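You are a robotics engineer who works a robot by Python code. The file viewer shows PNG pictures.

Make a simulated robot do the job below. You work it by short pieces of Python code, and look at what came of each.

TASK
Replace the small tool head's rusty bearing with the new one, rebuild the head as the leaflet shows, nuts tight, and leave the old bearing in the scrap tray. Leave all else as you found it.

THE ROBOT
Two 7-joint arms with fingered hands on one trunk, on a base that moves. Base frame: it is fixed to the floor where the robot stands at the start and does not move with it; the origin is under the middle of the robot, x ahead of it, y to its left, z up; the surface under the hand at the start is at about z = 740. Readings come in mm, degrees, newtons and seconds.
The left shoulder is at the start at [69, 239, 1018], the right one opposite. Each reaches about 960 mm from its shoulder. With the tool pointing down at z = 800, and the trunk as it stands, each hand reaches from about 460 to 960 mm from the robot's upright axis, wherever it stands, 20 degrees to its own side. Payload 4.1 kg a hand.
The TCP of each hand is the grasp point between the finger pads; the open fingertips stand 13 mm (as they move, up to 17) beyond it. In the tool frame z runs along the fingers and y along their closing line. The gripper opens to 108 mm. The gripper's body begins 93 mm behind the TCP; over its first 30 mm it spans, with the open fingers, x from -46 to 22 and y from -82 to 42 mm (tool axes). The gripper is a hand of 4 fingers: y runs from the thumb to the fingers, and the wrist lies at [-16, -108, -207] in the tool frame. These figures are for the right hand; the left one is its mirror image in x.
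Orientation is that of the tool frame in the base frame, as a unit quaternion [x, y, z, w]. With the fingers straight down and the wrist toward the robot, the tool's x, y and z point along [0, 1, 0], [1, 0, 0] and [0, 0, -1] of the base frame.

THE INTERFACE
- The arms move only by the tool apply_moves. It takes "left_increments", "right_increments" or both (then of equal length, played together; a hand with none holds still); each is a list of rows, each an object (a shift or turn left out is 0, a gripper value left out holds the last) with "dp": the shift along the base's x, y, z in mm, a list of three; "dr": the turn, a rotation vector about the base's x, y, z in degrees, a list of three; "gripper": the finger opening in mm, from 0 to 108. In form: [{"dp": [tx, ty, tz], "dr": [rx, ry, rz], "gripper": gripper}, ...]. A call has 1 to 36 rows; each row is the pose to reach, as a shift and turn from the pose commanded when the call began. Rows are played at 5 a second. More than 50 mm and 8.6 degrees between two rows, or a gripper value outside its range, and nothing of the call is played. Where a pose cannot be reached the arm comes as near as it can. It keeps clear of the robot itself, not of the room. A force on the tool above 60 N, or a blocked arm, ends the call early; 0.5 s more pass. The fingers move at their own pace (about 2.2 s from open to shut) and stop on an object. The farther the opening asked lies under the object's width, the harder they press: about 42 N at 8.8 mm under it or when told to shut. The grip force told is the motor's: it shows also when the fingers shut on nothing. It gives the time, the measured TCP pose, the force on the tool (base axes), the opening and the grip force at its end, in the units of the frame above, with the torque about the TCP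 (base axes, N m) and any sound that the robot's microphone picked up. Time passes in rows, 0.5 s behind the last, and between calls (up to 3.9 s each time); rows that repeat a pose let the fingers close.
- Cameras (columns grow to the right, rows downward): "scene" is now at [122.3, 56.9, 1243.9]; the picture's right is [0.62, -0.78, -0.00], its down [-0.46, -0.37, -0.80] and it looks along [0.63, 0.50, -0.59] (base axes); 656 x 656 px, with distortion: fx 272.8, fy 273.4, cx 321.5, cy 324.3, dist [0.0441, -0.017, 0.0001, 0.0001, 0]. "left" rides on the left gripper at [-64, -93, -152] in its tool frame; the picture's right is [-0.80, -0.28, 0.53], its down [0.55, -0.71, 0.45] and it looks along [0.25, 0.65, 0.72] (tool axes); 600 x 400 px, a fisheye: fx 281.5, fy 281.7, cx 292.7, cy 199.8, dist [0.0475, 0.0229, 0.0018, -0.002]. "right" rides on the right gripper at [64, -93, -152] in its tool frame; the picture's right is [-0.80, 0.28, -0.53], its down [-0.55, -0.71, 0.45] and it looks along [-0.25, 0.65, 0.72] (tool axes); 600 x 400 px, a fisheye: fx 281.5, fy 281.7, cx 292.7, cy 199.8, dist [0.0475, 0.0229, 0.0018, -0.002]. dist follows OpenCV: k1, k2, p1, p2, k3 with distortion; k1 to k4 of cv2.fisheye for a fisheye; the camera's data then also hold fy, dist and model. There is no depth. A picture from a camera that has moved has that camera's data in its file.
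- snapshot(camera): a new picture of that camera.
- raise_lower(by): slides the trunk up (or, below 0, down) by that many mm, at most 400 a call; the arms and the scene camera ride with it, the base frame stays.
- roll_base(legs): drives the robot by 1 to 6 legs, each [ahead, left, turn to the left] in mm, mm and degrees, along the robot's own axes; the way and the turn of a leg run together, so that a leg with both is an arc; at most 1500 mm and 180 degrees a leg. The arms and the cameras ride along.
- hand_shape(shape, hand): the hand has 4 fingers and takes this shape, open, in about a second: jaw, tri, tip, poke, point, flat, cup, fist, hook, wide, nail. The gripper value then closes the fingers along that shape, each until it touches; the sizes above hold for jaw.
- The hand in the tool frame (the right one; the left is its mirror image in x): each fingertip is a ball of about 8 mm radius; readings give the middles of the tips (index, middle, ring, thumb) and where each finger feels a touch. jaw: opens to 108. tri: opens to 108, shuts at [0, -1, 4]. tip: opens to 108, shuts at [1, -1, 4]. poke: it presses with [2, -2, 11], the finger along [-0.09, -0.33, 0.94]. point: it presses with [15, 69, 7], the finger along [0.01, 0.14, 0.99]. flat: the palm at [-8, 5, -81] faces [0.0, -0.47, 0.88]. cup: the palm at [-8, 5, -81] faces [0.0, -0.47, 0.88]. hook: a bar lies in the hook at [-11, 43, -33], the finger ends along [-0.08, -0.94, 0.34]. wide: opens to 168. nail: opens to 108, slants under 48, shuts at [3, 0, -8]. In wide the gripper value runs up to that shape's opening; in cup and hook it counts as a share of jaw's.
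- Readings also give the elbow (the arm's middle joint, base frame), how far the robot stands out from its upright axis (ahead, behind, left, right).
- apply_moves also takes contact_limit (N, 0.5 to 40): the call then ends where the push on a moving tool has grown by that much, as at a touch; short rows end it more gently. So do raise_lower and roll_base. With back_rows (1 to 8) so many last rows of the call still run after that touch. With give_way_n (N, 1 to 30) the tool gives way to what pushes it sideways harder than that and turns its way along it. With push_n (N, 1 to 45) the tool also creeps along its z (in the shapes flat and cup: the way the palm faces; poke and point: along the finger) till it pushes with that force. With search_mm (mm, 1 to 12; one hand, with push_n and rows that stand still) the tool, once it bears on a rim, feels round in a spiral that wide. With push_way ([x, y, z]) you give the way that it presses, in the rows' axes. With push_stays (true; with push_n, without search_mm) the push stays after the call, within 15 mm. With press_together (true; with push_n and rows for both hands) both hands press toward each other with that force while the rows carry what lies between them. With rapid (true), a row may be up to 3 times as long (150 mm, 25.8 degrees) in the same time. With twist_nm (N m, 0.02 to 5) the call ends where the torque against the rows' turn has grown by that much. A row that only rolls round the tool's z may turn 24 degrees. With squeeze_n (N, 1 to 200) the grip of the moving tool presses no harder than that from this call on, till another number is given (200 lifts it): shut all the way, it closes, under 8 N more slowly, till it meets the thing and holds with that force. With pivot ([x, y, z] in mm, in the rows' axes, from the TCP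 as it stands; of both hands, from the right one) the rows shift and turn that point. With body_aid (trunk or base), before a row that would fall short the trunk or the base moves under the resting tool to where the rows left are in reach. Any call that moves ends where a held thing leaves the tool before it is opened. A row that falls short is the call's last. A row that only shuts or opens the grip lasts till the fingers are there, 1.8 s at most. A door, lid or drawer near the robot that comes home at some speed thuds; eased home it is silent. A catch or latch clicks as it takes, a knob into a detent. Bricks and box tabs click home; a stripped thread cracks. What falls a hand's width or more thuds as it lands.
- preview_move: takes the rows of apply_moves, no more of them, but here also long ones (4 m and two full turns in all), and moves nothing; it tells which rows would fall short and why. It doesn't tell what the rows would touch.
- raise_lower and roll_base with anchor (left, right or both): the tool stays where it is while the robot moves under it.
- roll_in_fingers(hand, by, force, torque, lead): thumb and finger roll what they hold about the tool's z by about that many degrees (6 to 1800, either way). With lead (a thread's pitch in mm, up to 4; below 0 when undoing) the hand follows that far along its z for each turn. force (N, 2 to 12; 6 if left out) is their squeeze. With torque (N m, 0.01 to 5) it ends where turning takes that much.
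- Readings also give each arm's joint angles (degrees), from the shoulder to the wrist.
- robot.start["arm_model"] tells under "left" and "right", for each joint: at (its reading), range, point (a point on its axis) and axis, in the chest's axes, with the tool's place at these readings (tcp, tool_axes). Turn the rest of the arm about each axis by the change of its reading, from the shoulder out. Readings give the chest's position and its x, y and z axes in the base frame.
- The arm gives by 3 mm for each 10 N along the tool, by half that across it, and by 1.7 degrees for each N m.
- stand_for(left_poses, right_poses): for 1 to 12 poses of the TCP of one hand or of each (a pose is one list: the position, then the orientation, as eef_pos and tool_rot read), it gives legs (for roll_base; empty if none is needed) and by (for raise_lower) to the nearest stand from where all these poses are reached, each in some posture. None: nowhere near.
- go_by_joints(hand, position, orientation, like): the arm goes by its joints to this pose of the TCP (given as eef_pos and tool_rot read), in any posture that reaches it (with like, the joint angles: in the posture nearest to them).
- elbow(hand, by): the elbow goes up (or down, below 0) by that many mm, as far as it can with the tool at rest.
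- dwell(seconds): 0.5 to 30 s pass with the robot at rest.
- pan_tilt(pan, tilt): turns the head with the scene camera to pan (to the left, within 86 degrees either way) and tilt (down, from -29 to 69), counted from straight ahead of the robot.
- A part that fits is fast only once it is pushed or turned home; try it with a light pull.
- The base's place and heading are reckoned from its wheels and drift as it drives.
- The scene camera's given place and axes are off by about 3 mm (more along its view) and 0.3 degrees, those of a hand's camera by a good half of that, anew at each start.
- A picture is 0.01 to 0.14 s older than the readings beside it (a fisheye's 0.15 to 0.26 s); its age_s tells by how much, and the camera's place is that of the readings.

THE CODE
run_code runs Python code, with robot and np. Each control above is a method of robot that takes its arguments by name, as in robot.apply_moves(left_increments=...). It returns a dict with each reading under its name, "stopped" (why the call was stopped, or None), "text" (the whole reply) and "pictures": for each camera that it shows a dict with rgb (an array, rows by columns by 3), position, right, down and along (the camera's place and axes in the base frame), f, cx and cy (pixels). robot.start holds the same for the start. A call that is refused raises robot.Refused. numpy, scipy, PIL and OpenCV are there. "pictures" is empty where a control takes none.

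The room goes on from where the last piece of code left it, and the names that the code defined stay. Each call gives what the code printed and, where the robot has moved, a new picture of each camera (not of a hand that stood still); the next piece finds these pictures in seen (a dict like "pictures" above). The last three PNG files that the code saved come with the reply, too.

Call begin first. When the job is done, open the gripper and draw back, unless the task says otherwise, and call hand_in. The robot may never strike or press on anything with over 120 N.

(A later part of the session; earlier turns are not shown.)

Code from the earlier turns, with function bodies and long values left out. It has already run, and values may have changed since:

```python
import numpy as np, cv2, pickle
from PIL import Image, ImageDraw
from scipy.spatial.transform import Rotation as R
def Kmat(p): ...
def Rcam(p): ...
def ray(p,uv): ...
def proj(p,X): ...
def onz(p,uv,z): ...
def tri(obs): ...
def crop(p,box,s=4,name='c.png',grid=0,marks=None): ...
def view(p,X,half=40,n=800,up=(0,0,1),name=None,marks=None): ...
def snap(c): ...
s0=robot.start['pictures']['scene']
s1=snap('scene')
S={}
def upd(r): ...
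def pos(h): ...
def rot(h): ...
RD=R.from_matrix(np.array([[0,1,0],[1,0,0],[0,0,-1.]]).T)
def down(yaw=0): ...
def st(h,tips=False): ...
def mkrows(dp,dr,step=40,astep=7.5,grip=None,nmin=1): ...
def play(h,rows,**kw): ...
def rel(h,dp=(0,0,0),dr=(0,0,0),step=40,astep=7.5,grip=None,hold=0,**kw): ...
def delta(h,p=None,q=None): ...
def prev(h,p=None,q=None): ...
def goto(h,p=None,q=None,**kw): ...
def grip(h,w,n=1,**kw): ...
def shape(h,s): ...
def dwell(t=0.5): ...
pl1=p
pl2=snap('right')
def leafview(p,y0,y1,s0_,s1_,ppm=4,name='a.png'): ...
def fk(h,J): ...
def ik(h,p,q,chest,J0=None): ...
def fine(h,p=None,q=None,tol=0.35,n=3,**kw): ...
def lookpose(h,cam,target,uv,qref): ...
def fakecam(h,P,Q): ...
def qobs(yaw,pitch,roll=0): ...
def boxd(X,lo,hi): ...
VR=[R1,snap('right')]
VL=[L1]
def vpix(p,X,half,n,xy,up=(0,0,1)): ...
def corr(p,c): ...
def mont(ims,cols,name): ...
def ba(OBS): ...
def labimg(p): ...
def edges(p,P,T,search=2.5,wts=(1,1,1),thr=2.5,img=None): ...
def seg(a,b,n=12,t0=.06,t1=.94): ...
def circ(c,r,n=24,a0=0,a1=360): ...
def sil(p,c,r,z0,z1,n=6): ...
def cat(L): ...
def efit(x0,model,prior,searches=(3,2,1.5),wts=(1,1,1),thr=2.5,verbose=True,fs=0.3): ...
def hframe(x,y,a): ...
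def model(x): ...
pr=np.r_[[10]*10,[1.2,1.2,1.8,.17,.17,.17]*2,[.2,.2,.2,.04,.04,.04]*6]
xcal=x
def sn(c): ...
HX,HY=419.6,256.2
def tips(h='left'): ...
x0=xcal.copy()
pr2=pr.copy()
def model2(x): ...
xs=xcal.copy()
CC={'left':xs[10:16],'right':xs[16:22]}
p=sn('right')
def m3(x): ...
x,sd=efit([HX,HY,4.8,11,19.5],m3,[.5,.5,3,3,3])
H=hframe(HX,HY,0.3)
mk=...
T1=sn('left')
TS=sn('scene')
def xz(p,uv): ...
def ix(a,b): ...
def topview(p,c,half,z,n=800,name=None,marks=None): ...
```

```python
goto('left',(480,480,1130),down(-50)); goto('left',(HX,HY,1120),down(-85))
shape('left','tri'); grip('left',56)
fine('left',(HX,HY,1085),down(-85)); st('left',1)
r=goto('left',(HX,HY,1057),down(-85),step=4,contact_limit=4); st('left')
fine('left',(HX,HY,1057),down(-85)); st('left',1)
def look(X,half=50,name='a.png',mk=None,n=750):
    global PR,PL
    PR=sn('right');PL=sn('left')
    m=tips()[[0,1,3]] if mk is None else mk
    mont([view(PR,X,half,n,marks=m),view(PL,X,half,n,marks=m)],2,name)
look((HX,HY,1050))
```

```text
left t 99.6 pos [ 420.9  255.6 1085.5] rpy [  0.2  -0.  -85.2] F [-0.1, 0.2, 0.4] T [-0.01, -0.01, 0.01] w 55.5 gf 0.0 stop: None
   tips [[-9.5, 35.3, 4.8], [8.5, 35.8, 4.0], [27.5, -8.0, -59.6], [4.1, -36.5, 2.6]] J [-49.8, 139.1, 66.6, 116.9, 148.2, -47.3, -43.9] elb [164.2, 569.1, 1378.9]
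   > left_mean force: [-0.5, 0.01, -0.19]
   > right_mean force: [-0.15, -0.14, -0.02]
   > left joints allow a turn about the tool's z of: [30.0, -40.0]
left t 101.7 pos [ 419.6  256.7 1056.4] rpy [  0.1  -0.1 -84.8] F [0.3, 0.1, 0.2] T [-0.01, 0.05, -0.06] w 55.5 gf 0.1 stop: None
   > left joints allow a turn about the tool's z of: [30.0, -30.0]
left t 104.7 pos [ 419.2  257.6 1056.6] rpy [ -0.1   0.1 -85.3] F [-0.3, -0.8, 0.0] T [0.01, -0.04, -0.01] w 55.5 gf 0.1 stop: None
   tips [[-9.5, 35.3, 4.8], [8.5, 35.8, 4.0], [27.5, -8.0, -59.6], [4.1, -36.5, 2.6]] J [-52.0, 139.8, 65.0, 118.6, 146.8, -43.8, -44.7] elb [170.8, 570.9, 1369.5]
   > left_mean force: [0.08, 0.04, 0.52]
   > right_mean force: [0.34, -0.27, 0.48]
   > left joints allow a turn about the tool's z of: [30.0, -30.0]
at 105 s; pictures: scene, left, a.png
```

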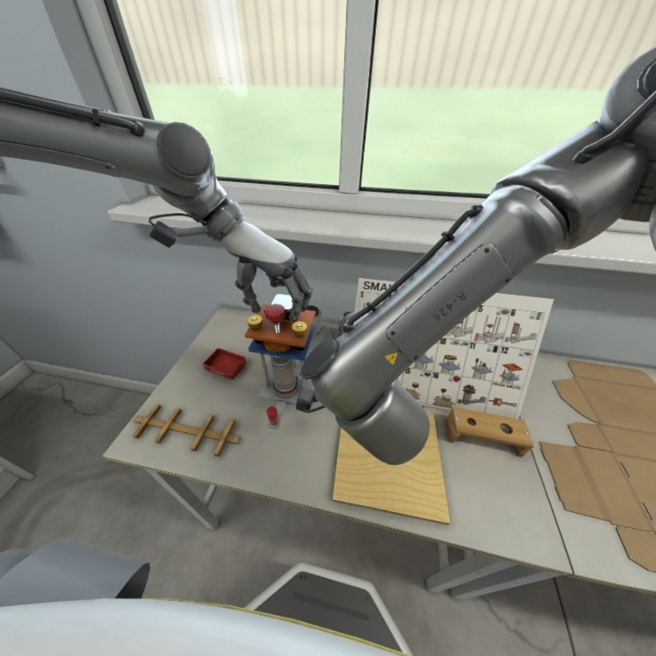

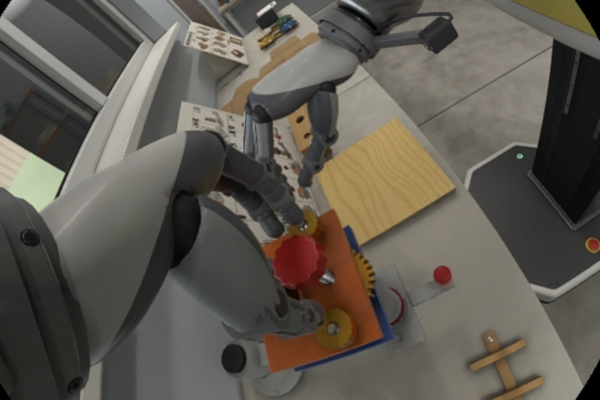

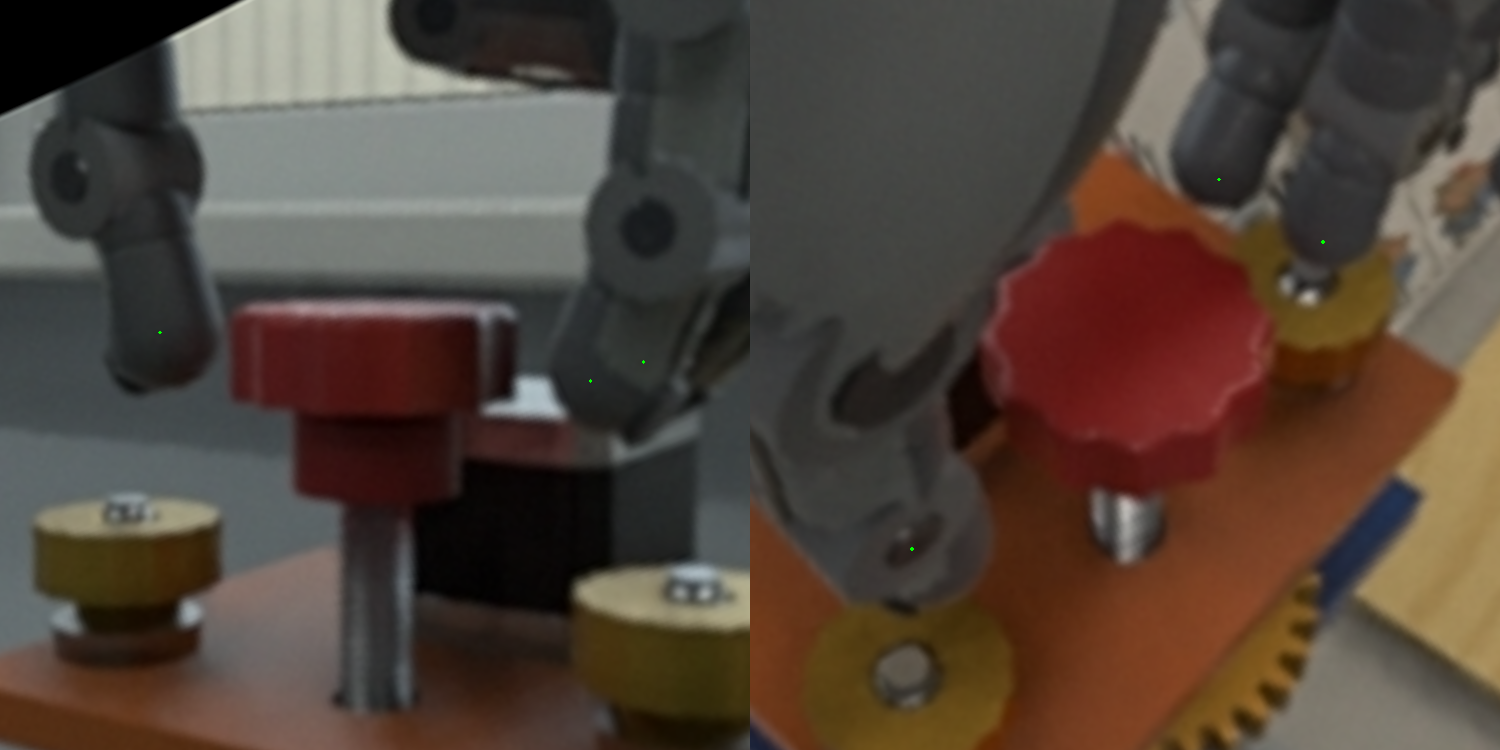

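```python
def reg(p,verbose=False):
    """shift of the camera that fits the front of the orange plate and the nuts"""
    labimg(p); H=hframe(HX,HY,0.3)
    def m(x):
        q=dict(p); q['position']=p['position']+x
        return [(q,*cat([seg(H(-25.4,59,1006.2),H(-25.4,-59,1006.2),20),seg(H(-25.4,59,1006.2),H(72.8,59,1006.2),10,.4,.9),circ(H(0,44.6,1026.6),13.9,16,60,260),circ(H(0,-44.6,1026.6),13.9,10,130,260)]))]
    x,sd=efit([0,0,0],m,[3,3,.3],verbose=verbose); return x
P0=pos('left')
for d in [(0,0,0),(0,0,0),(0,-1,0),(0,-1,0),(0,1,0),(0,1,0),(1,0,0),(1,0,0),(-1,0,0),(-1,0,0),(0,0,0)]:
    rel('left',d,hold=2); a=pos('left'); dwell(0.5); b=pos('left'); p=sn('left'); e=reg(p)
    print(d,'read',a-P0,b-P0,'by picture',b-P0+e,'rpy',(rot('left')*RD.inv()).as_euler('xyz',degrees=True),S['chest position'])
```

```text
(0, 0, 0) read [0.1 0.  0. ] [0.1 0.  0.1] by picture [ 0.9 -0.   0.1] rpy [ -0.1   0.1 -85.3] [-66.1, 80.8, 1147.5]
(0, 0, 0) read [0.1 0.  0.1] [0.1 0.  0.1] by picture [ 0.8 -0.1  0. ] rpy [ -0.1   0.1 -85.3] [-66.1, 80.8, 1147.5]
(0, -1, 0) read [ 0.3 -2.3  1. ] [ 0.4 -2.3  1. ] by picture [ 0.5 -2.9  1. ] rpy [ -0.1   0.1 -85.3] [-66.1, 80.8, 1147.5]
(0, -1, 0) read [ 1.1 -1.4 -0.2] [ 1.  -1.4 -0.1] by picture [ 0.7 -1.8 -0.2] rpy [ -0.1   0.1 -85.3] [-66.1, 80.8, 1147.5]
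(0, 1, 0) read [ 1.  -1.4 -0.1] [ 1.  -1.4 -0.1] by picture [ 0.8 -1.8 -0.2] rpy [ -0.1   0.1 -85.3] [-66.1, 80.8, 1147.5]
(0, 1, 0) read [ 2.1  0.4 -0.7] [ 2.1  0.4 -0.6] by picture [ 2.6  0.2 -0.6] rpy [ -0.1   0.1 -85.3] [-66.1, 80.8, 1147.5]
(1, 0, 0) read [ 1.2 -1.5  1.4] [ 1.2 -1.4  1.4] by picture [ 0.4 -2.   1.4] rpy [ -0.1   0.1 -85.3] [-66.1, 80.8, 1147.5]
(1, 0, 0) read [ 2.2 -1.4  1.1] [ 2.2 -1.4  1.2] by picture [ 1.7 -2.9  1.1] rpy [ -0.1   0.1 -85.3] [-66.1, 80.8, 1147.5]
(-1, 0, 0) read [ 1.8 -1.  -0.5] [ 1.9 -1.1 -0.5] by picture [ 2.2 -0.6 -0.5] rpy [ -0.1   0.1 -85.3] [-66.1, 80.8, 1147.5]
(-1, 0, 0) read [ 1.9 -1.3  0.2] [ 2.  -1.3  0.2] by picture [ 2.  -2.2  0.2] rpy [ -0.1   0.1 -85.3] [-66.1, 80.8, 1147.5]
(0, 0, 0) read [ 2.  -1.3  0.2] [ 2.  -1.3  0.2] by picture [ 2.  -2.3  0.2] rpy [ -0.1   0.1 -85.3] [-66.1, 80.8, 1147.5]
at 118 s; pictures: scene
```

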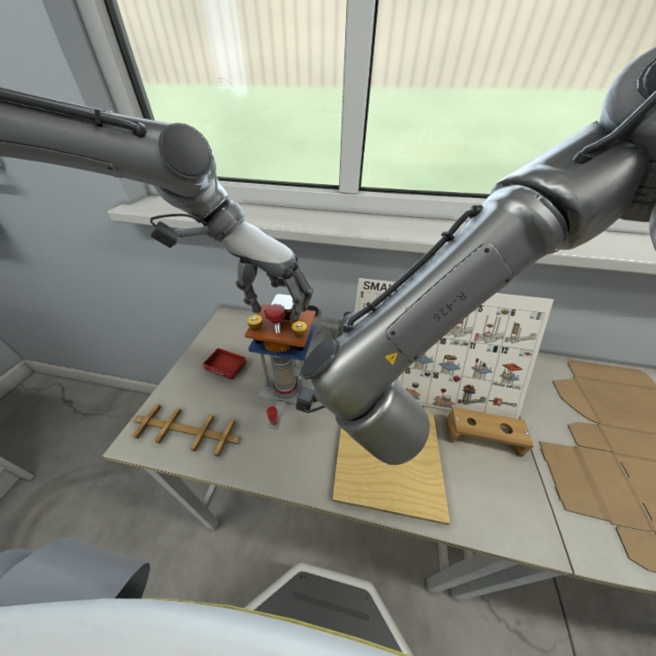

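```python
for k in range(2):
    rel('left',(0,0,30),hold=2); P0=pos('left'); print('top',P0,S['left_joint angles'])
    for i in range(7):
        rel('left',(0,0,-4),hold=2); b=pos('left'); dwell(0.5); p=sn('left'); e=reg(p)
        print(i,'read',b-P0+[0,0,4*(i+1)],'by picture',b-P0+e+[0,0,4*(i+1)],'rpy',(rot('left')*RD.inv()).as_euler('xyz',degrees=True),S['left_joint angles'])
    rel('left',(0,0,-2),hold=2)
st('left')
```

```text
top [ 419.9  255.9 1088.2] [-49.7, 139.2, 66.8, 116.7, 148.5, -47.7, -43.6]
0 read [ 0.4  0.1 -1.2] by picture [ 0.1  0.6 -1.3] rpy [ -0.1   0.1 -85.3] [-50.1, 139.2, 66.6, 116.9, 148.2, -47.3, -43.8]
1 read [-1.   0.  -1.4] by picture [-0.8 -0.1 -1.5] rpy [ -0.1   0.1 -85.3] [-50.3, 139.3, 66.3, 117.3, 148.0, -46.7, -43.9]
2 read [ 1.4  0.3 -0.9] by picture [ 0.8  0.3 -1. ] rpy [ -0.1   0.1 -85.3] [-50.8, 139.5, 66.1, 117.4, 147.8, -46.1, -44.1]
3 read [ 0.2  2.1 -1.4] by picture [-0.1  1.2 -1.5] rpy [ -0.1   0.1 -85.3] [-51.1, 139.5, 65.9, 117.7, 147.5, -45.6, -44.2]
4 read [ 0.1  0.8 -2. ] by picture [-0.7  0.7 -2.1] rpy [ -0.1   0.1 -85.3] [-51.4, 139.6, 65.6, 118.1, 147.2, -44.9, -44.3]
5 read [ 0.8  1.2 -1.3] by picture [-0.1  0.5 -1.4] rpy [ -0.1   0.1 -85.3] [-51.8, 139.8, 65.4, 118.2, 147.0, -44.4, -44.5]
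6 read [-0.5  0.9 -1.2] by picture [-1.3  0.3 -1.2] rpy [ -0.1   0.1 -85.3] [-52.1, 139.9, 65.2, 118.4, 146.8, -43.9, -44.7]
top [ 421.7  257.6 1087.3] [-50.0, 139.2, 66.8, 116.5, 148.4, -47.8, -43.8]
0 read [-1.4  0.4 -0.2] by picture [-1.5  0.6 -0.3] rpy [ -0.1   0.1 -85.3] [-50.2, 139.3, 66.6, 116.8, 148.2, -47.3, -43.9]
1 read [-1.5 -0.7 -1.1] by picture [-0.3 -1.6 -1.2] rpy [ -0.1   0.1 -85.3] [-50.6, 139.3, 66.3, 117.2, 147.9, -46.7, -44.0]
2 read [-3.4 -0.7 -1.1] by picture [-2.9  1.  -1.2] rpy [ -0.1   0.1 -85.3] [-50.8, 139.3, 66.1, 117.6, 147.6, -46.1, -44.1]
3 read [-2.3 -1.2 -1. ] by picture [-2.1 -1.2 -1.1] rpy [ -0.1   0.1 -85.3] [-51.2, 139.5, 65.9, 117.7, 147.4, -45.6, -44.3]
4 read [-2.4  0.  -1.8] by picture [-2.1 -0.2 -1.9] rpy [ -0.1   0.1 -85.3] [-51.4, 139.6, 65.7, 118.1, 147.2, -45.0, -44.3]
5 read [-1.5 -0.9 -0.8] by picture [-1.3 -1.5 -0.9] rpy [ -0.1   0.1 -85.3] [-51.8, 139.7, 65.5, 118.2, 147.0, -44.5, -44.5]
6 read [-2.7  0.5 -0.6] by picture [-2.  -0.1 -0.7] rpy [ -0.1   0.1 -85.3] [-52.0, 139.7, 65.3, 118.5, 146.8, -44.0, -44.6]
left t 138.4 pos [ 421.1  257.2 1057. ] rpy [ -0.1   0.1 -85.3] F [-0.5, 0.3, -0.4] T [0.0, -0.01, -0.04] w 55.5 gf 0.0 stop: None
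   > left_mean force: [0.0, 0.22, 0.17]
   > right_mean force: [0.32, 0.03, -0.4]
   > left joints allow a turn about the tool's z of: [30.0, -30.0]
at 138 s; pictures: scene
```

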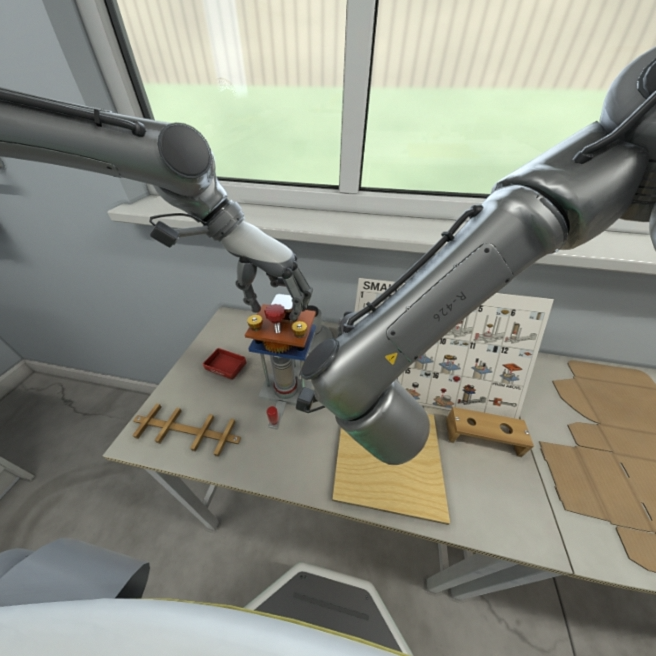

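```python
P0=pos('left')
for d,n in [((0,0.1,0),1)]*4+[((0,-0.3,0),1)]*4+[((0,0.5,0),1)]*3+[((0,-2,0),10),((0,2,0),10),((0,-2,0),5),((0,2,0),5)]:
    rel('left',d,step=np.linalg.norm(d)/n+1e-6,hold=2); b=pos('left'); dwell(0.5); p=sn('left'); e=reg(p)
    print(d,n,'read',b-P0,'by picture',b-P0+e)
```

```text
(0, 0.1, 0) 1 read [-0.4 -0.3  0. ] by picture [ 0.4 -0.8 -0.1]
(0, 0.1, 0) 1 read [-0.4 -0.3  0. ] by picture [ 0.3 -0.9 -0.1]
(0, 0.1, 0) 1 read [-0.4 -0.3  0. ] by picture [ 0.4 -0.8 -0.1]
(0, 0.1, 0) 1 read [-0.4 -0.3  0. ] by picture [ 0.4 -0.8 -0. ]
(0, -0.3, 0) 1 read [-0.4 -0.3  0. ] by picture [ 0.4 -0.9 -0.1]
(0, -0.3, 0) 1 read [-0.4 -0.3  0. ] by picture [ 0.4 -0.9 -0.1]
(0, -0.3, 0) 1 read [-0.3 -2.   0.8] by picture [-0.7 -2.2  0.8]
(0, -0.3, 0) 1 read [-0.7 -2.2  0.9] by picture [-1.1 -2.4  0.9]
(0, 0.5, 0) 1 read [-0.9 -0.6  0.4] by picture [-1.2 -0.3  0.3]
(0, 0.5, 0) 1 read [-0.9 -0.6  0.4] by picture [-1.2 -0.2  0.4]
(0, 0.5, 0) 1 read [ 0.3 -0.1  1.2] by picture [ 0.3 -0.9  1.1]
(0, -2, 0) 10 read [ 0.4 -0.5 -1.6] by picture [ 0.  -0.1 -1.7]
(0, 2, 0) 10 read [-0.4  0.2  0.2] by picture [-1.5 -0.6  0.1]
(0, -2, 0) 5 read [ 0.2 -2.3 -0.9] by picture [ 0.5 -3.2 -1. ]
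(0, 2, 0) 5 read [-0.7  0.7 -0.4] by picture [ 0.1  1.  -0.5]
at 162 s; pictures: scene
```

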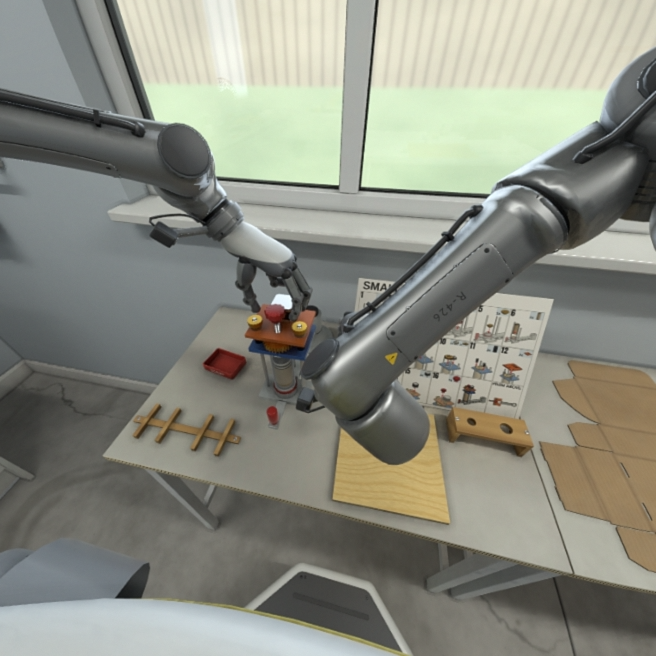

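```python
lib7=r'''
CMD={}
def resync(h): CMD[h]=[pos(h),rot(h),1.0]
def absorb(h):
    p,q,n=CMD[h]; e=pos(h)-p; w=max(1/(n+1),0.12)
    if np.linalg.norm(e)>4: return resync(h)
    CMD[h]=[p+w*e,R.from_rotvec((rot(h)*q.inv()).as_rotvec()*0.3)*q,n+1]
def play(h,rows,free=True,**kw):
    r=upd(robot.apply_moves(**{h+'_increments':rows},**kw))
    special=any(k in kw for k in('push_n','give_way_n','search_mm','pivot','body_aid'))
    if r['stopped'] or special or 'out of reach' in r['text'] or h not in CMD: resync(h)
    else:
        l=rows[-1]; dp=np.array(l.get('dp',[0,0,0]),float); CMD[h][0]=CMD[h][0]+dp
        CMD[h][1]=R.from_rotvec(l.get('dr',[0,0,0]),degrees=True)*CMD[h][1]
        prv=np.array(rows[-2].get('dp',[0,0,0])) if len(rows)>1 else np.zeros(3)
        if free and np.linalg.norm(dp)>0.9 and np.linalg.norm(dp-prv)<8 and np.linalg.norm(r[h+'_ft_force'][:2])<2.5: absorb(h)
    return r
def delta(h,p=None,q=None):
    if h not in CMD: resync(h)
    dp=np.zeros(3) if p is None else np.array(p,float)-CMD[h][0]
    dr=np.zeros(3) if q is None else (q*CMD[h][1].inv()).as_rotvec(degrees=True)
    return dp,dr
def fine(h,p,q=None,tol=0.5,ztol=1.2,n=10,**kw):
    p=np.array(p,float); r=goto(h,p,q,hold=2,**kw)
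    if r['stopped']: return r
    s=1
    for i in range(n):
        e=pos(h)-p
        if np.linalg.norm(e[:2])<=tol+0.04*i and abs(e[2])<ztol: break
        dp,dr=delta(h,p+[0,0,0.6*s],q); 
        if abs(dp[2])<1.1: dp[2]=1.1*s
        s=-s; r=rel(h,dp,dr,hold=1)
        if r['stopped']: break
    return r
def mf(h='left',t=1.0):
    r=dwell(t); return np.array(r[h+'_mean force'])
'''
open('lib7.py','w').write(lib7); exec(lib7)
resync('left'); resync('right')
fine('left',(HX,HY,1056.5),down(-85)); st('left')
F0=mf(); print(F0)
grip('left',0,squeeze_n=12); grip('left',0,n=3); st('left',1); print(mf())
look((HX,HY,1050))
```

```text
left t 166.1 pos [ 419.8  256.1 1056.6] rpy [ -0.1  -0.2 -85. ] F [0.7, -0.5, 0.0] T [0.01, -0.01, 0.0] w 55.5 gf 0.1 stop: None
   > left joints allow a turn about the tool's z of: [30.0, -30.0]
[ 0.1 -0.1 -0.3]
left t 169.7 pos [ 419.9  256.  1056.6] rpy [ -0.1  -0.2 -85. ] F [0.3, 0.7, -0.5] T [0.02, 0.01, 0.0] w 29.3 gf 9.3 stop: None
   tips [[-9.4, 20.5, 5.1], [10.7, 21.3, 3.7], [26.9, -4.7, -70.8], [2.7, -25.2, 2.8]] J [-52.2, 139.7, 65.1, 118.9, 146.5, -43.4, -44.4] elb [172.4, 570.0, 1372.8]
   > left_mean force: [0.39, 0.05, 0.05]
   > left_touch: [[-8.3, 16.2, 5.4], [7.3, 15.6, 3.6], -, [1.2, -19.2, 2.5]]
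   > right_mean force: [-0.12, 0.25, -0.01]
   > left joints allow a turn about the tool's z of: [30.0, -30.0]
[ 0.1 -0.   0. ]
at 171 s; pictures: scene, left, a.png
```

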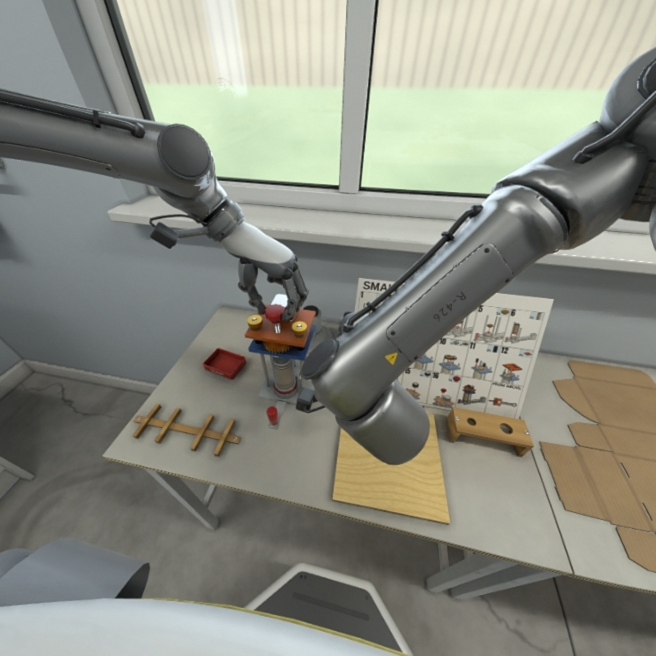

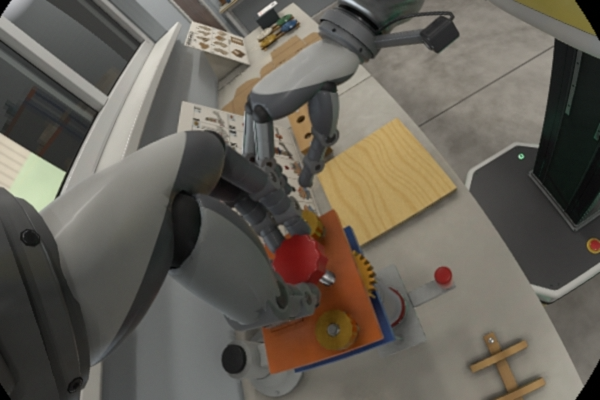

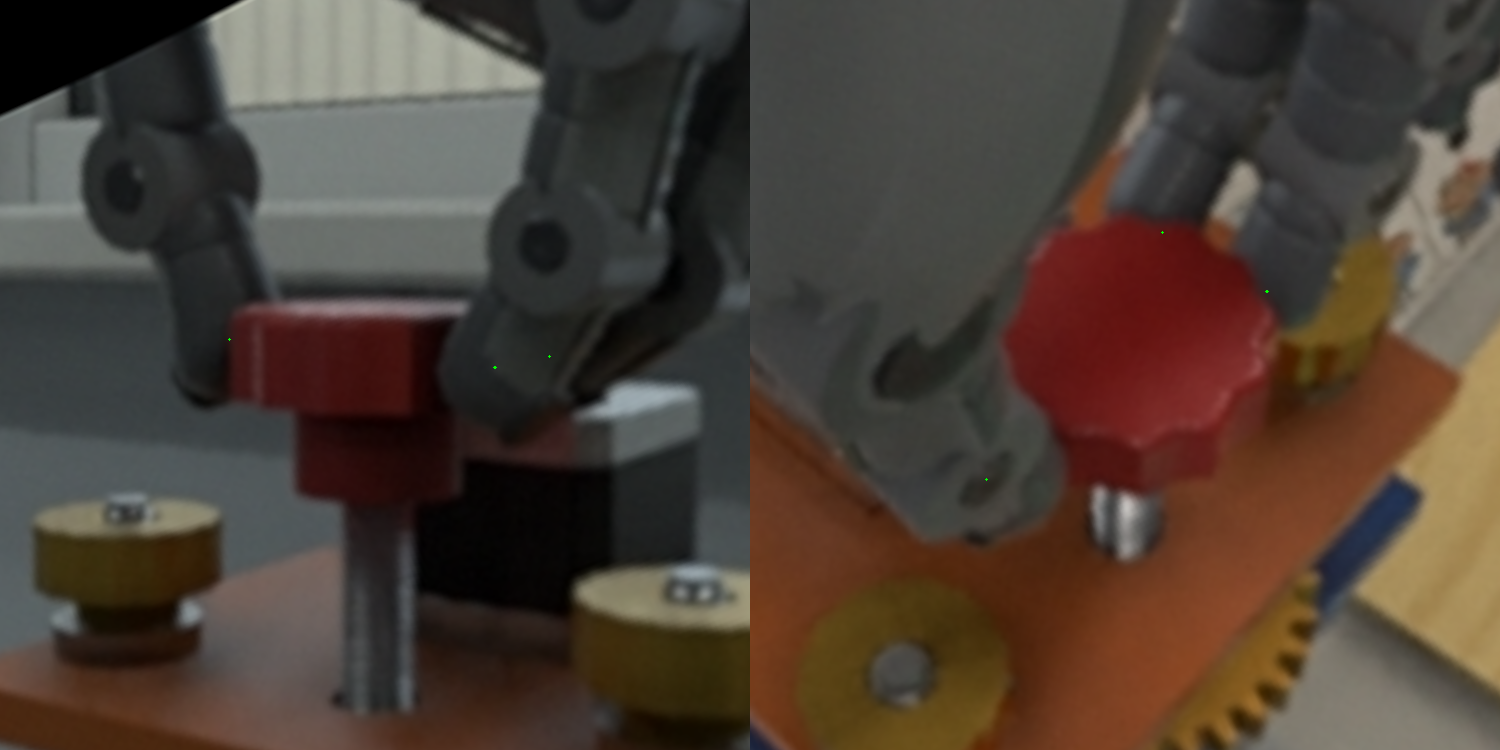

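```python
KNOB_G=(pos('left'),rot('left'))
for i in range(3):
    r=rel('left',(0,0,2),step=1,contact_limit=6); f=mf(t=0.5); print(pos('left'),f,S['left_gripper_width'],r['stopped'])
    if r['stopped'] or f[2]<-4: break
st('left',1)
look((HX,HY,1050))
```

```text
[ 418.8  256.5 1058.8] [-0.3  0.4 -1.2] 29.2 None
[ 419.4  256.4 1061.7] [-0.1  0.1 -1.3] 29.2 None
[ 419.7  256.1 1062.9] [-0.1  0.2 -1.1] 29.2 None
left t 175.1 pos [ 419.7  256.1 1062.9] rpy [ -0.1  -0.2 -85. ] F [0.3, 0.9, -1.4] T [0.01, -0.01, -0.02] w 29.2 gf 11.9 stop: None
   tips [[-10.0, 21.1, 4.0], [8.7, 21.1, 4.0], [26.7, -3.7, -71.3], [2.7, -25.2, 2.8]] J [-51.7, 139.6, 65.5, 118.5, 146.9, -44.2, -44.2] elb [170.2, 572.1, 1373.9]
   > left_mean force: [-0.12, 0.22, -1.15]
   > left_touch: [[-8.1, 16.0, 3.7], [6.6, 16.8, 4.6], -, [0.5, -18.3, 3.5]]
   > right_mean force: [-0.06, 0.03, -0.11]
at 175 s; pictures: scene, left, a.png
```

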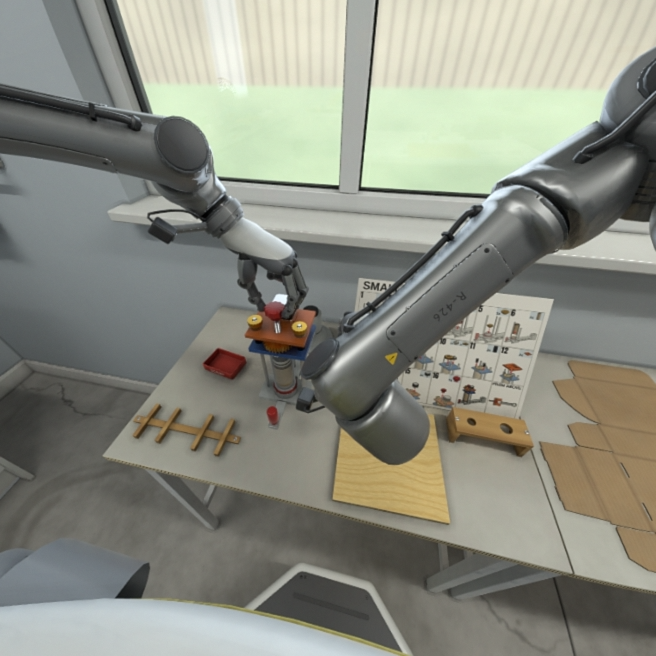

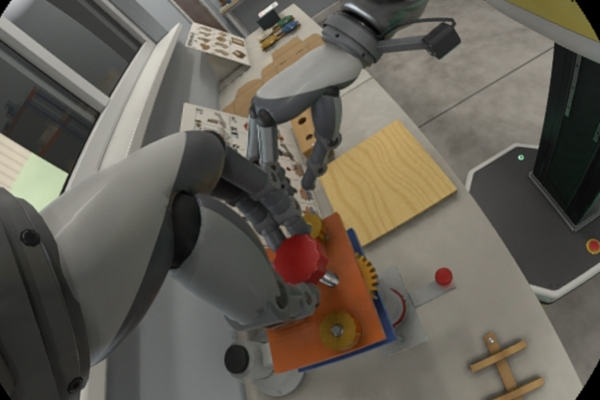

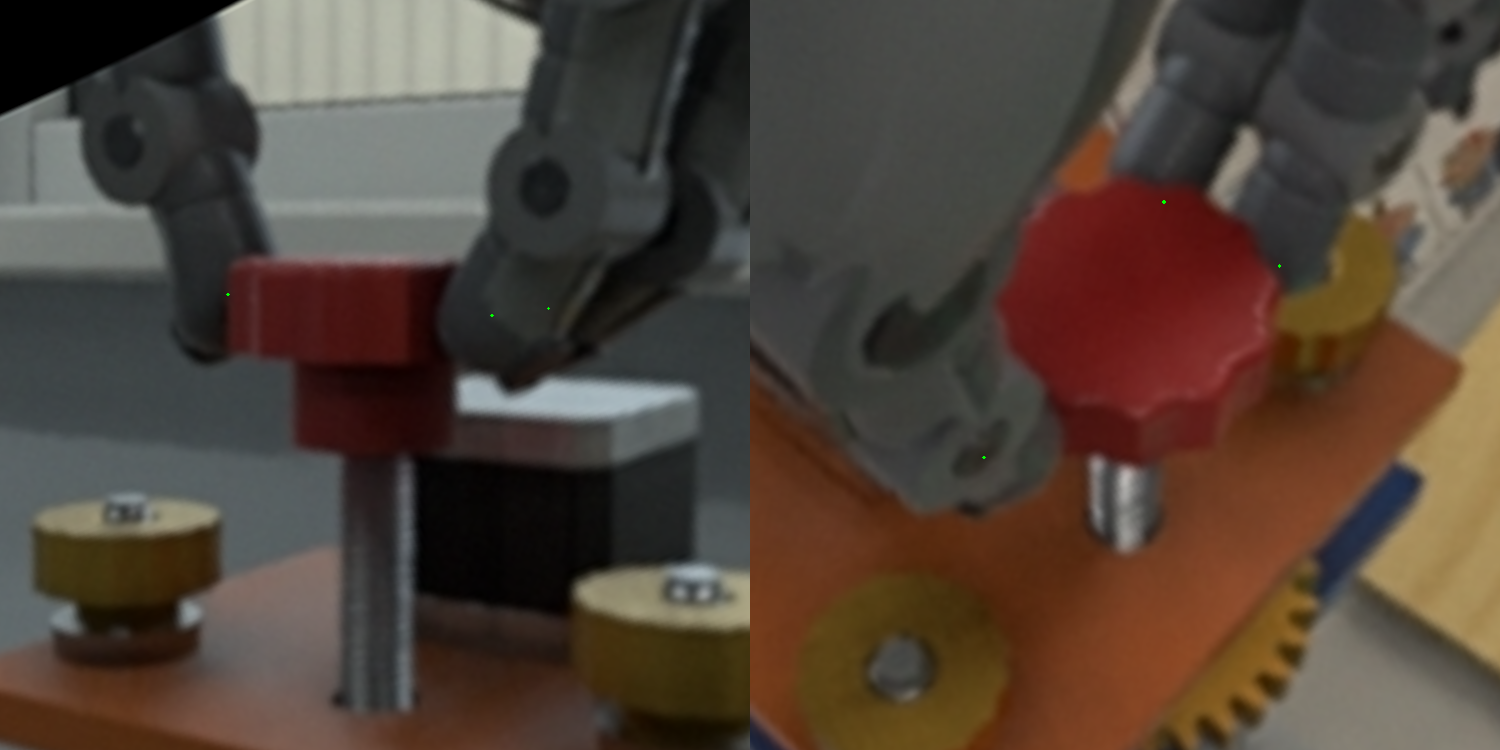

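```python
p0=corr(VR[1],CC['right'])
mont([view(p0,(HX,HY,930),60,700),view(PR,(HX,HY,930),60,700)],2,'a.png')
```

```text
at 175 s; pictures: a.png
```

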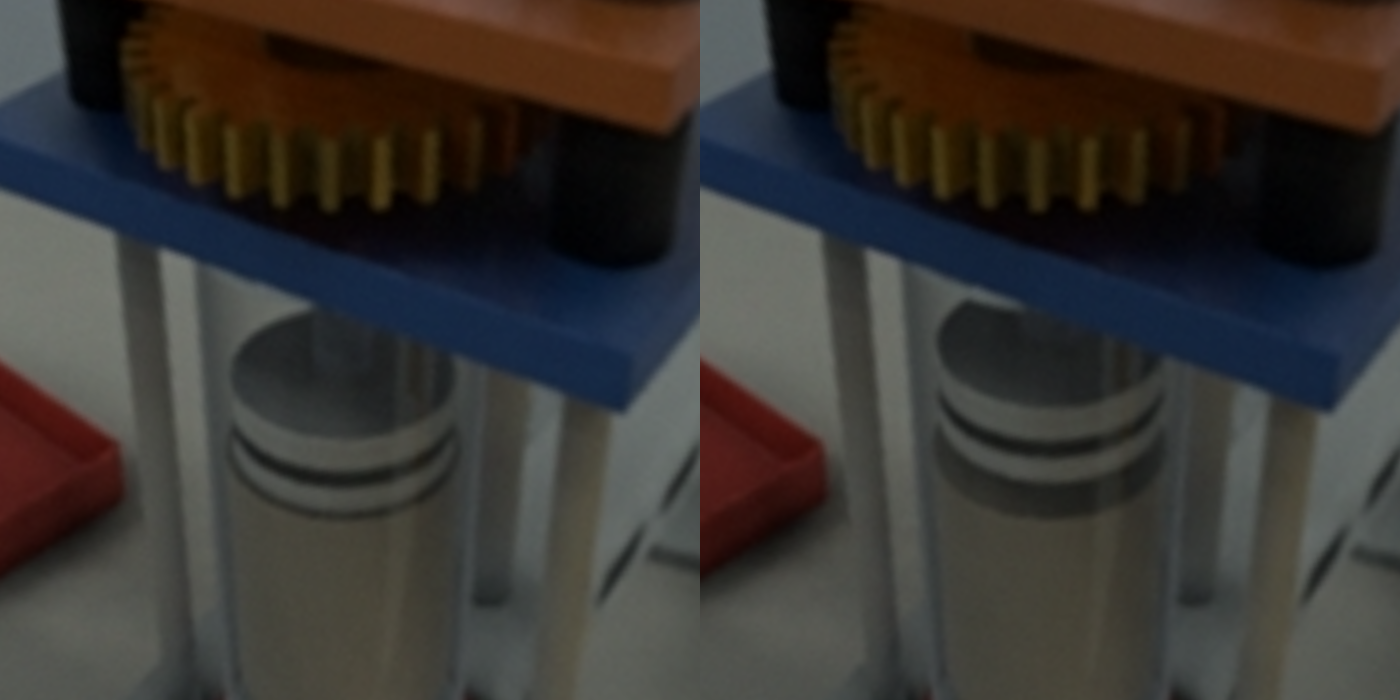

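```python
def qside(psi,th):
    ps,t=np.radians([psi,th]); z=np.array([np.cos(ps)*np.cos(t),np.sin(ps)*np.cos(t),-np.sin(t)]); y=np.array([np.sin(ps),-np.cos(ps),0]); x=np.cross(y,z)
    return R.from_matrix(np.c_[x,y,z])
for psi,th in [(10,15),(20,15),(30,15),(40,15),(30,25),(20,25)]:
    Q=qside(psi,th); P=np.array([HX,HY,1054])-Q.apply([0,0,3.5])
    J,e,mg=ik('right',P,Q,np.array(S['chest position']),S['right_joint angles'])
    print(psi,th,J,'%.1f %.0f'%(e,mg),'wrist',P+Q.apply((-16,-108,-207)),prev('right',P-Q.apply([0,0,50]),Q).split('\n')[0][:200])
```

```text
10 15 [ 143.2  -12.5 -108.2   86.6  -92.2   98.5   44.5] 0.1 10 wrist [ 196.5  326.5 1093. ] right hand would fall short: row 7, 8, 9, 10, 11, 12, 13 (row 7: the arm would meet the robot's body; short by 7.0 mm and 4.0 degrees; the last pose is in reach with the trunk moved by -200.0 mm; with
20 15 [ 142.6   -8.9 -106.6   95.7 -101.2   95.5   47.1] 0.1 14 wrist [ 187.7  286.7 1093. ] right hand would fall short: row 8, 9, 10, 11, 12 (row 8: the arm would meet the robot's body; short by 6.0 mm and 3.0 degrees; the last pose is in reach with the trunk moved by -150.0 mm; with body_a
30 15 [ 141.6   -5.3 -106.   104.2 -110.8   92.9   49.2] 0.0 18 wrist [ 185.9  246.  1093. ] right hand would fall short: row 10, 11 (row 10: the arm would meet the robot's body; short by 8.0 mm and 5.0 degrees; the last pose is in reach with the trunk moved by -100.0 mm; with body_aid the ro
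40 15 [ 140.2   -1.7 -106.4  111.9 -121.2   90.6   50.7] 0.0 21 wrist [ 191.2  205.6 1093. ] every row is in reach
30 25 [ 140.3   -0.3 -103.3  103.5 -106.7   89.2   37.1] 0.0 23 wrist [ 194.5  251.  1128.5] every row is in reach
20 25 [ 141.7   -4.2 -104.4   95.3  -97.3   92.1   36.4] 0.0 19 wrist [ 197.   290.1 1128.5] right hand would fall short: row 10, 11 (row 10: the arm would meet the robot's body; short by 13.0 mm and 7.0 degrees; the last pose is in reach with the trunk moved by -150.0 mm; with body_aid the r
at 175 s; pictures: scene
```

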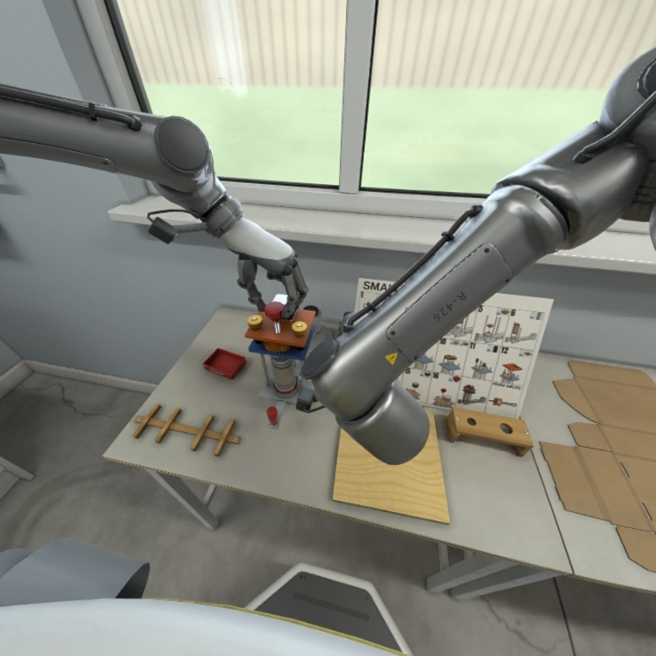

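```python
r=goto('left',(HX,HY,1092),down(-85),step=2,contact_limit=3); st('left'); print(mf())
PR=sn('right')
view(PR,(HX,HY,1000),110,900,name='a.png')
QS=qside(35,25)
goto('right',(420,110,1070)); shape('right','tip'); grip('right',30)
print(prev('right',(385,150,1085),QS))
```

```text
left t 178.6 pos [ 418.8  255.4 1086.6] rpy [ -0.2   0.5 -85. ] F [-0.3, -0.6, -2.5] T [-0.01, -0.01, -0.01] w 29.3 gf 12.5 stop: stopped in row 15 (left hand): the force on the tool changed by as much as was asked; the commanded pose now lies on the row's line, as far along as the tool got
   > left_touch: [[-9.7, 16.3, 3.2], [5.6, 15.2, 4.5], -, [1.3, -19.3, 2.9]]
   > left joints allow a turn about the tool's z of: [30.0, -40.0]
   > stopped in row 15 (left hand): the force on the tool changed by as much as was asked; the commanded pose now lies on the row's line, as far along as the tool got
[ 0.1 -0.1 -1.2]
every row is in reach
right fingertips at the last pose, as now bent (base frame): [[402.0, 133.0, 1083.0], [342.0, 124.0, 1097.0], [328.0, 119.0, 1085.0], [374.0, 170.0, 1083.0]]
at 184 s; pictures: scene, right, left, a.png
```

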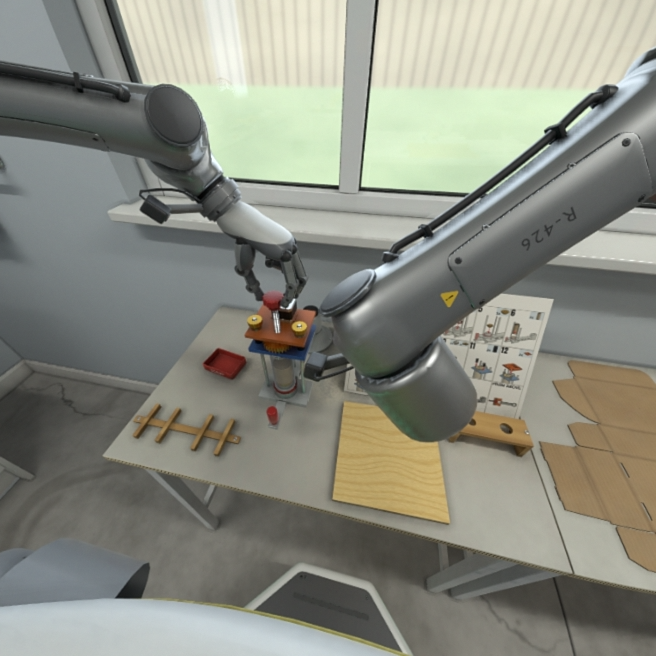

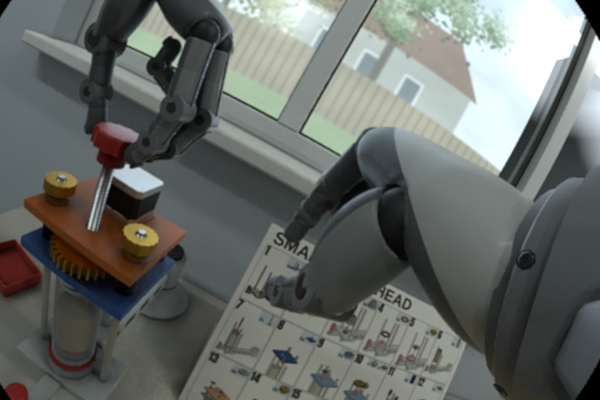

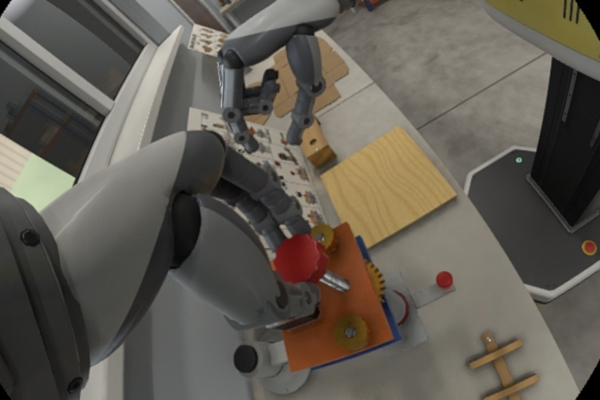

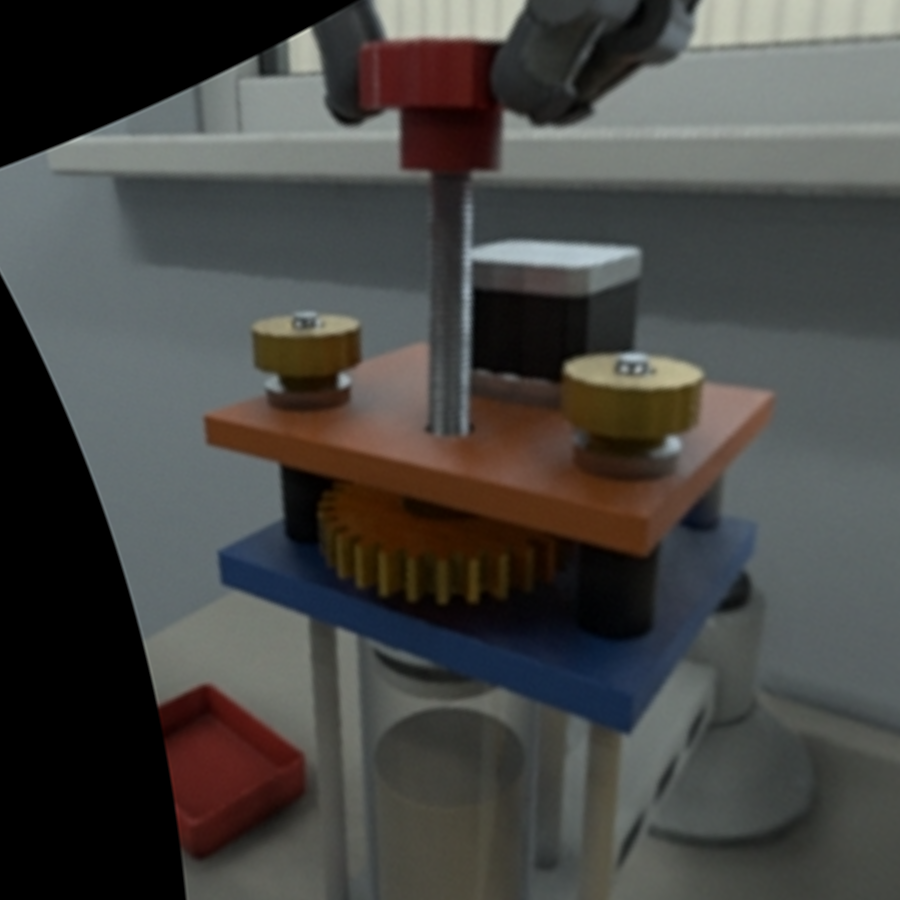

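```python
goto('right',(385,150,1085),QS); st('right')
PS=np.array([HX,HY,1051])-QS.apply([0,0,3.5])
t=prev('right',PS-QS.apply([0,0,50]),QS); print(t)
goto('right',PS-QS.apply([0,0,50]),QS,step=15,contact_limit=5); st('right')
r=goto('right',PS-QS.apply([0,0,20]),QS,step=5,contact_limit=4); dwell(0.5); st('right',1)
look((HX,HY,1055),60,mk=tips('right')[[0,3]])
```

```text
right t 186.4 pos [ 386.4  150.1 1085. ] rpy [ 65.2   0.2 -54.8] F [1.4, -0.1, 0.4] T [0.02, 0.0, -0.01] w 28.8 gf 0.0 stop: None
   > left_touch: [[-8.6, 16.5, 3.2], [5.9, 16.9, 4.2], -, [1.1, -18.9, 3.7]]
   > right joints allow a turn about the tool's z of: [260.0, -10.0]
every row is in reach
right fingertips at the last pose, as now bent (base frame): [[396.0, 212.0, 1072.0], [337.0, 202.0, 1086.0], [322.0, 197.0, 1074.0], [368.0, 249.0, 1071.0]]
right t 190.2 pos [ 380.4  229.3 1072.9] rpy [ 64.9  -0.1 -55.1] F [0.9, 0.3, 0.5] T [-0.01, 0.03, 0.04] w 28.8 gf 0.1 stop: None
   > left_touch: [[-7.6, 15.5, 4.9], [5.9, 17.1, 4.4], -, [1.3, -19.4, 3.4]]
   > right joints allow a turn about the tool's z of: [250.0, 0.0]
right t 192.6 pos [ 403.   241.8 1060.5] rpy [ 65.    0.1 -54.8] F [-0.6, -0.5, 0.7] T [0.01, 0.09, 0.03] w 28.8 gf 0.0 stop: None
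   tips [[0.1, 22.4, 4.0], [-9.8, -4.5, -50.9], [-27.1, -8.2, -59.0], [-1.3, -24.4, 3.2]] J [128.4, 5.9, -93.3, 112.2, -118.7, 102.8, 32.9] elb [305.7, 17.3, 1365.7]
   > left_mean force: [-0.01, -0.13, -1.01]
   > left_touch: [[-8.4, 15.8, 4.5], [7.0, 15.8, 3.5], -, [0.9, -18.7, 3.1]]
   > right_mean force: [0.12, 0.09, 0.08]
at 193 s; pictures: scene, right, a.png
```

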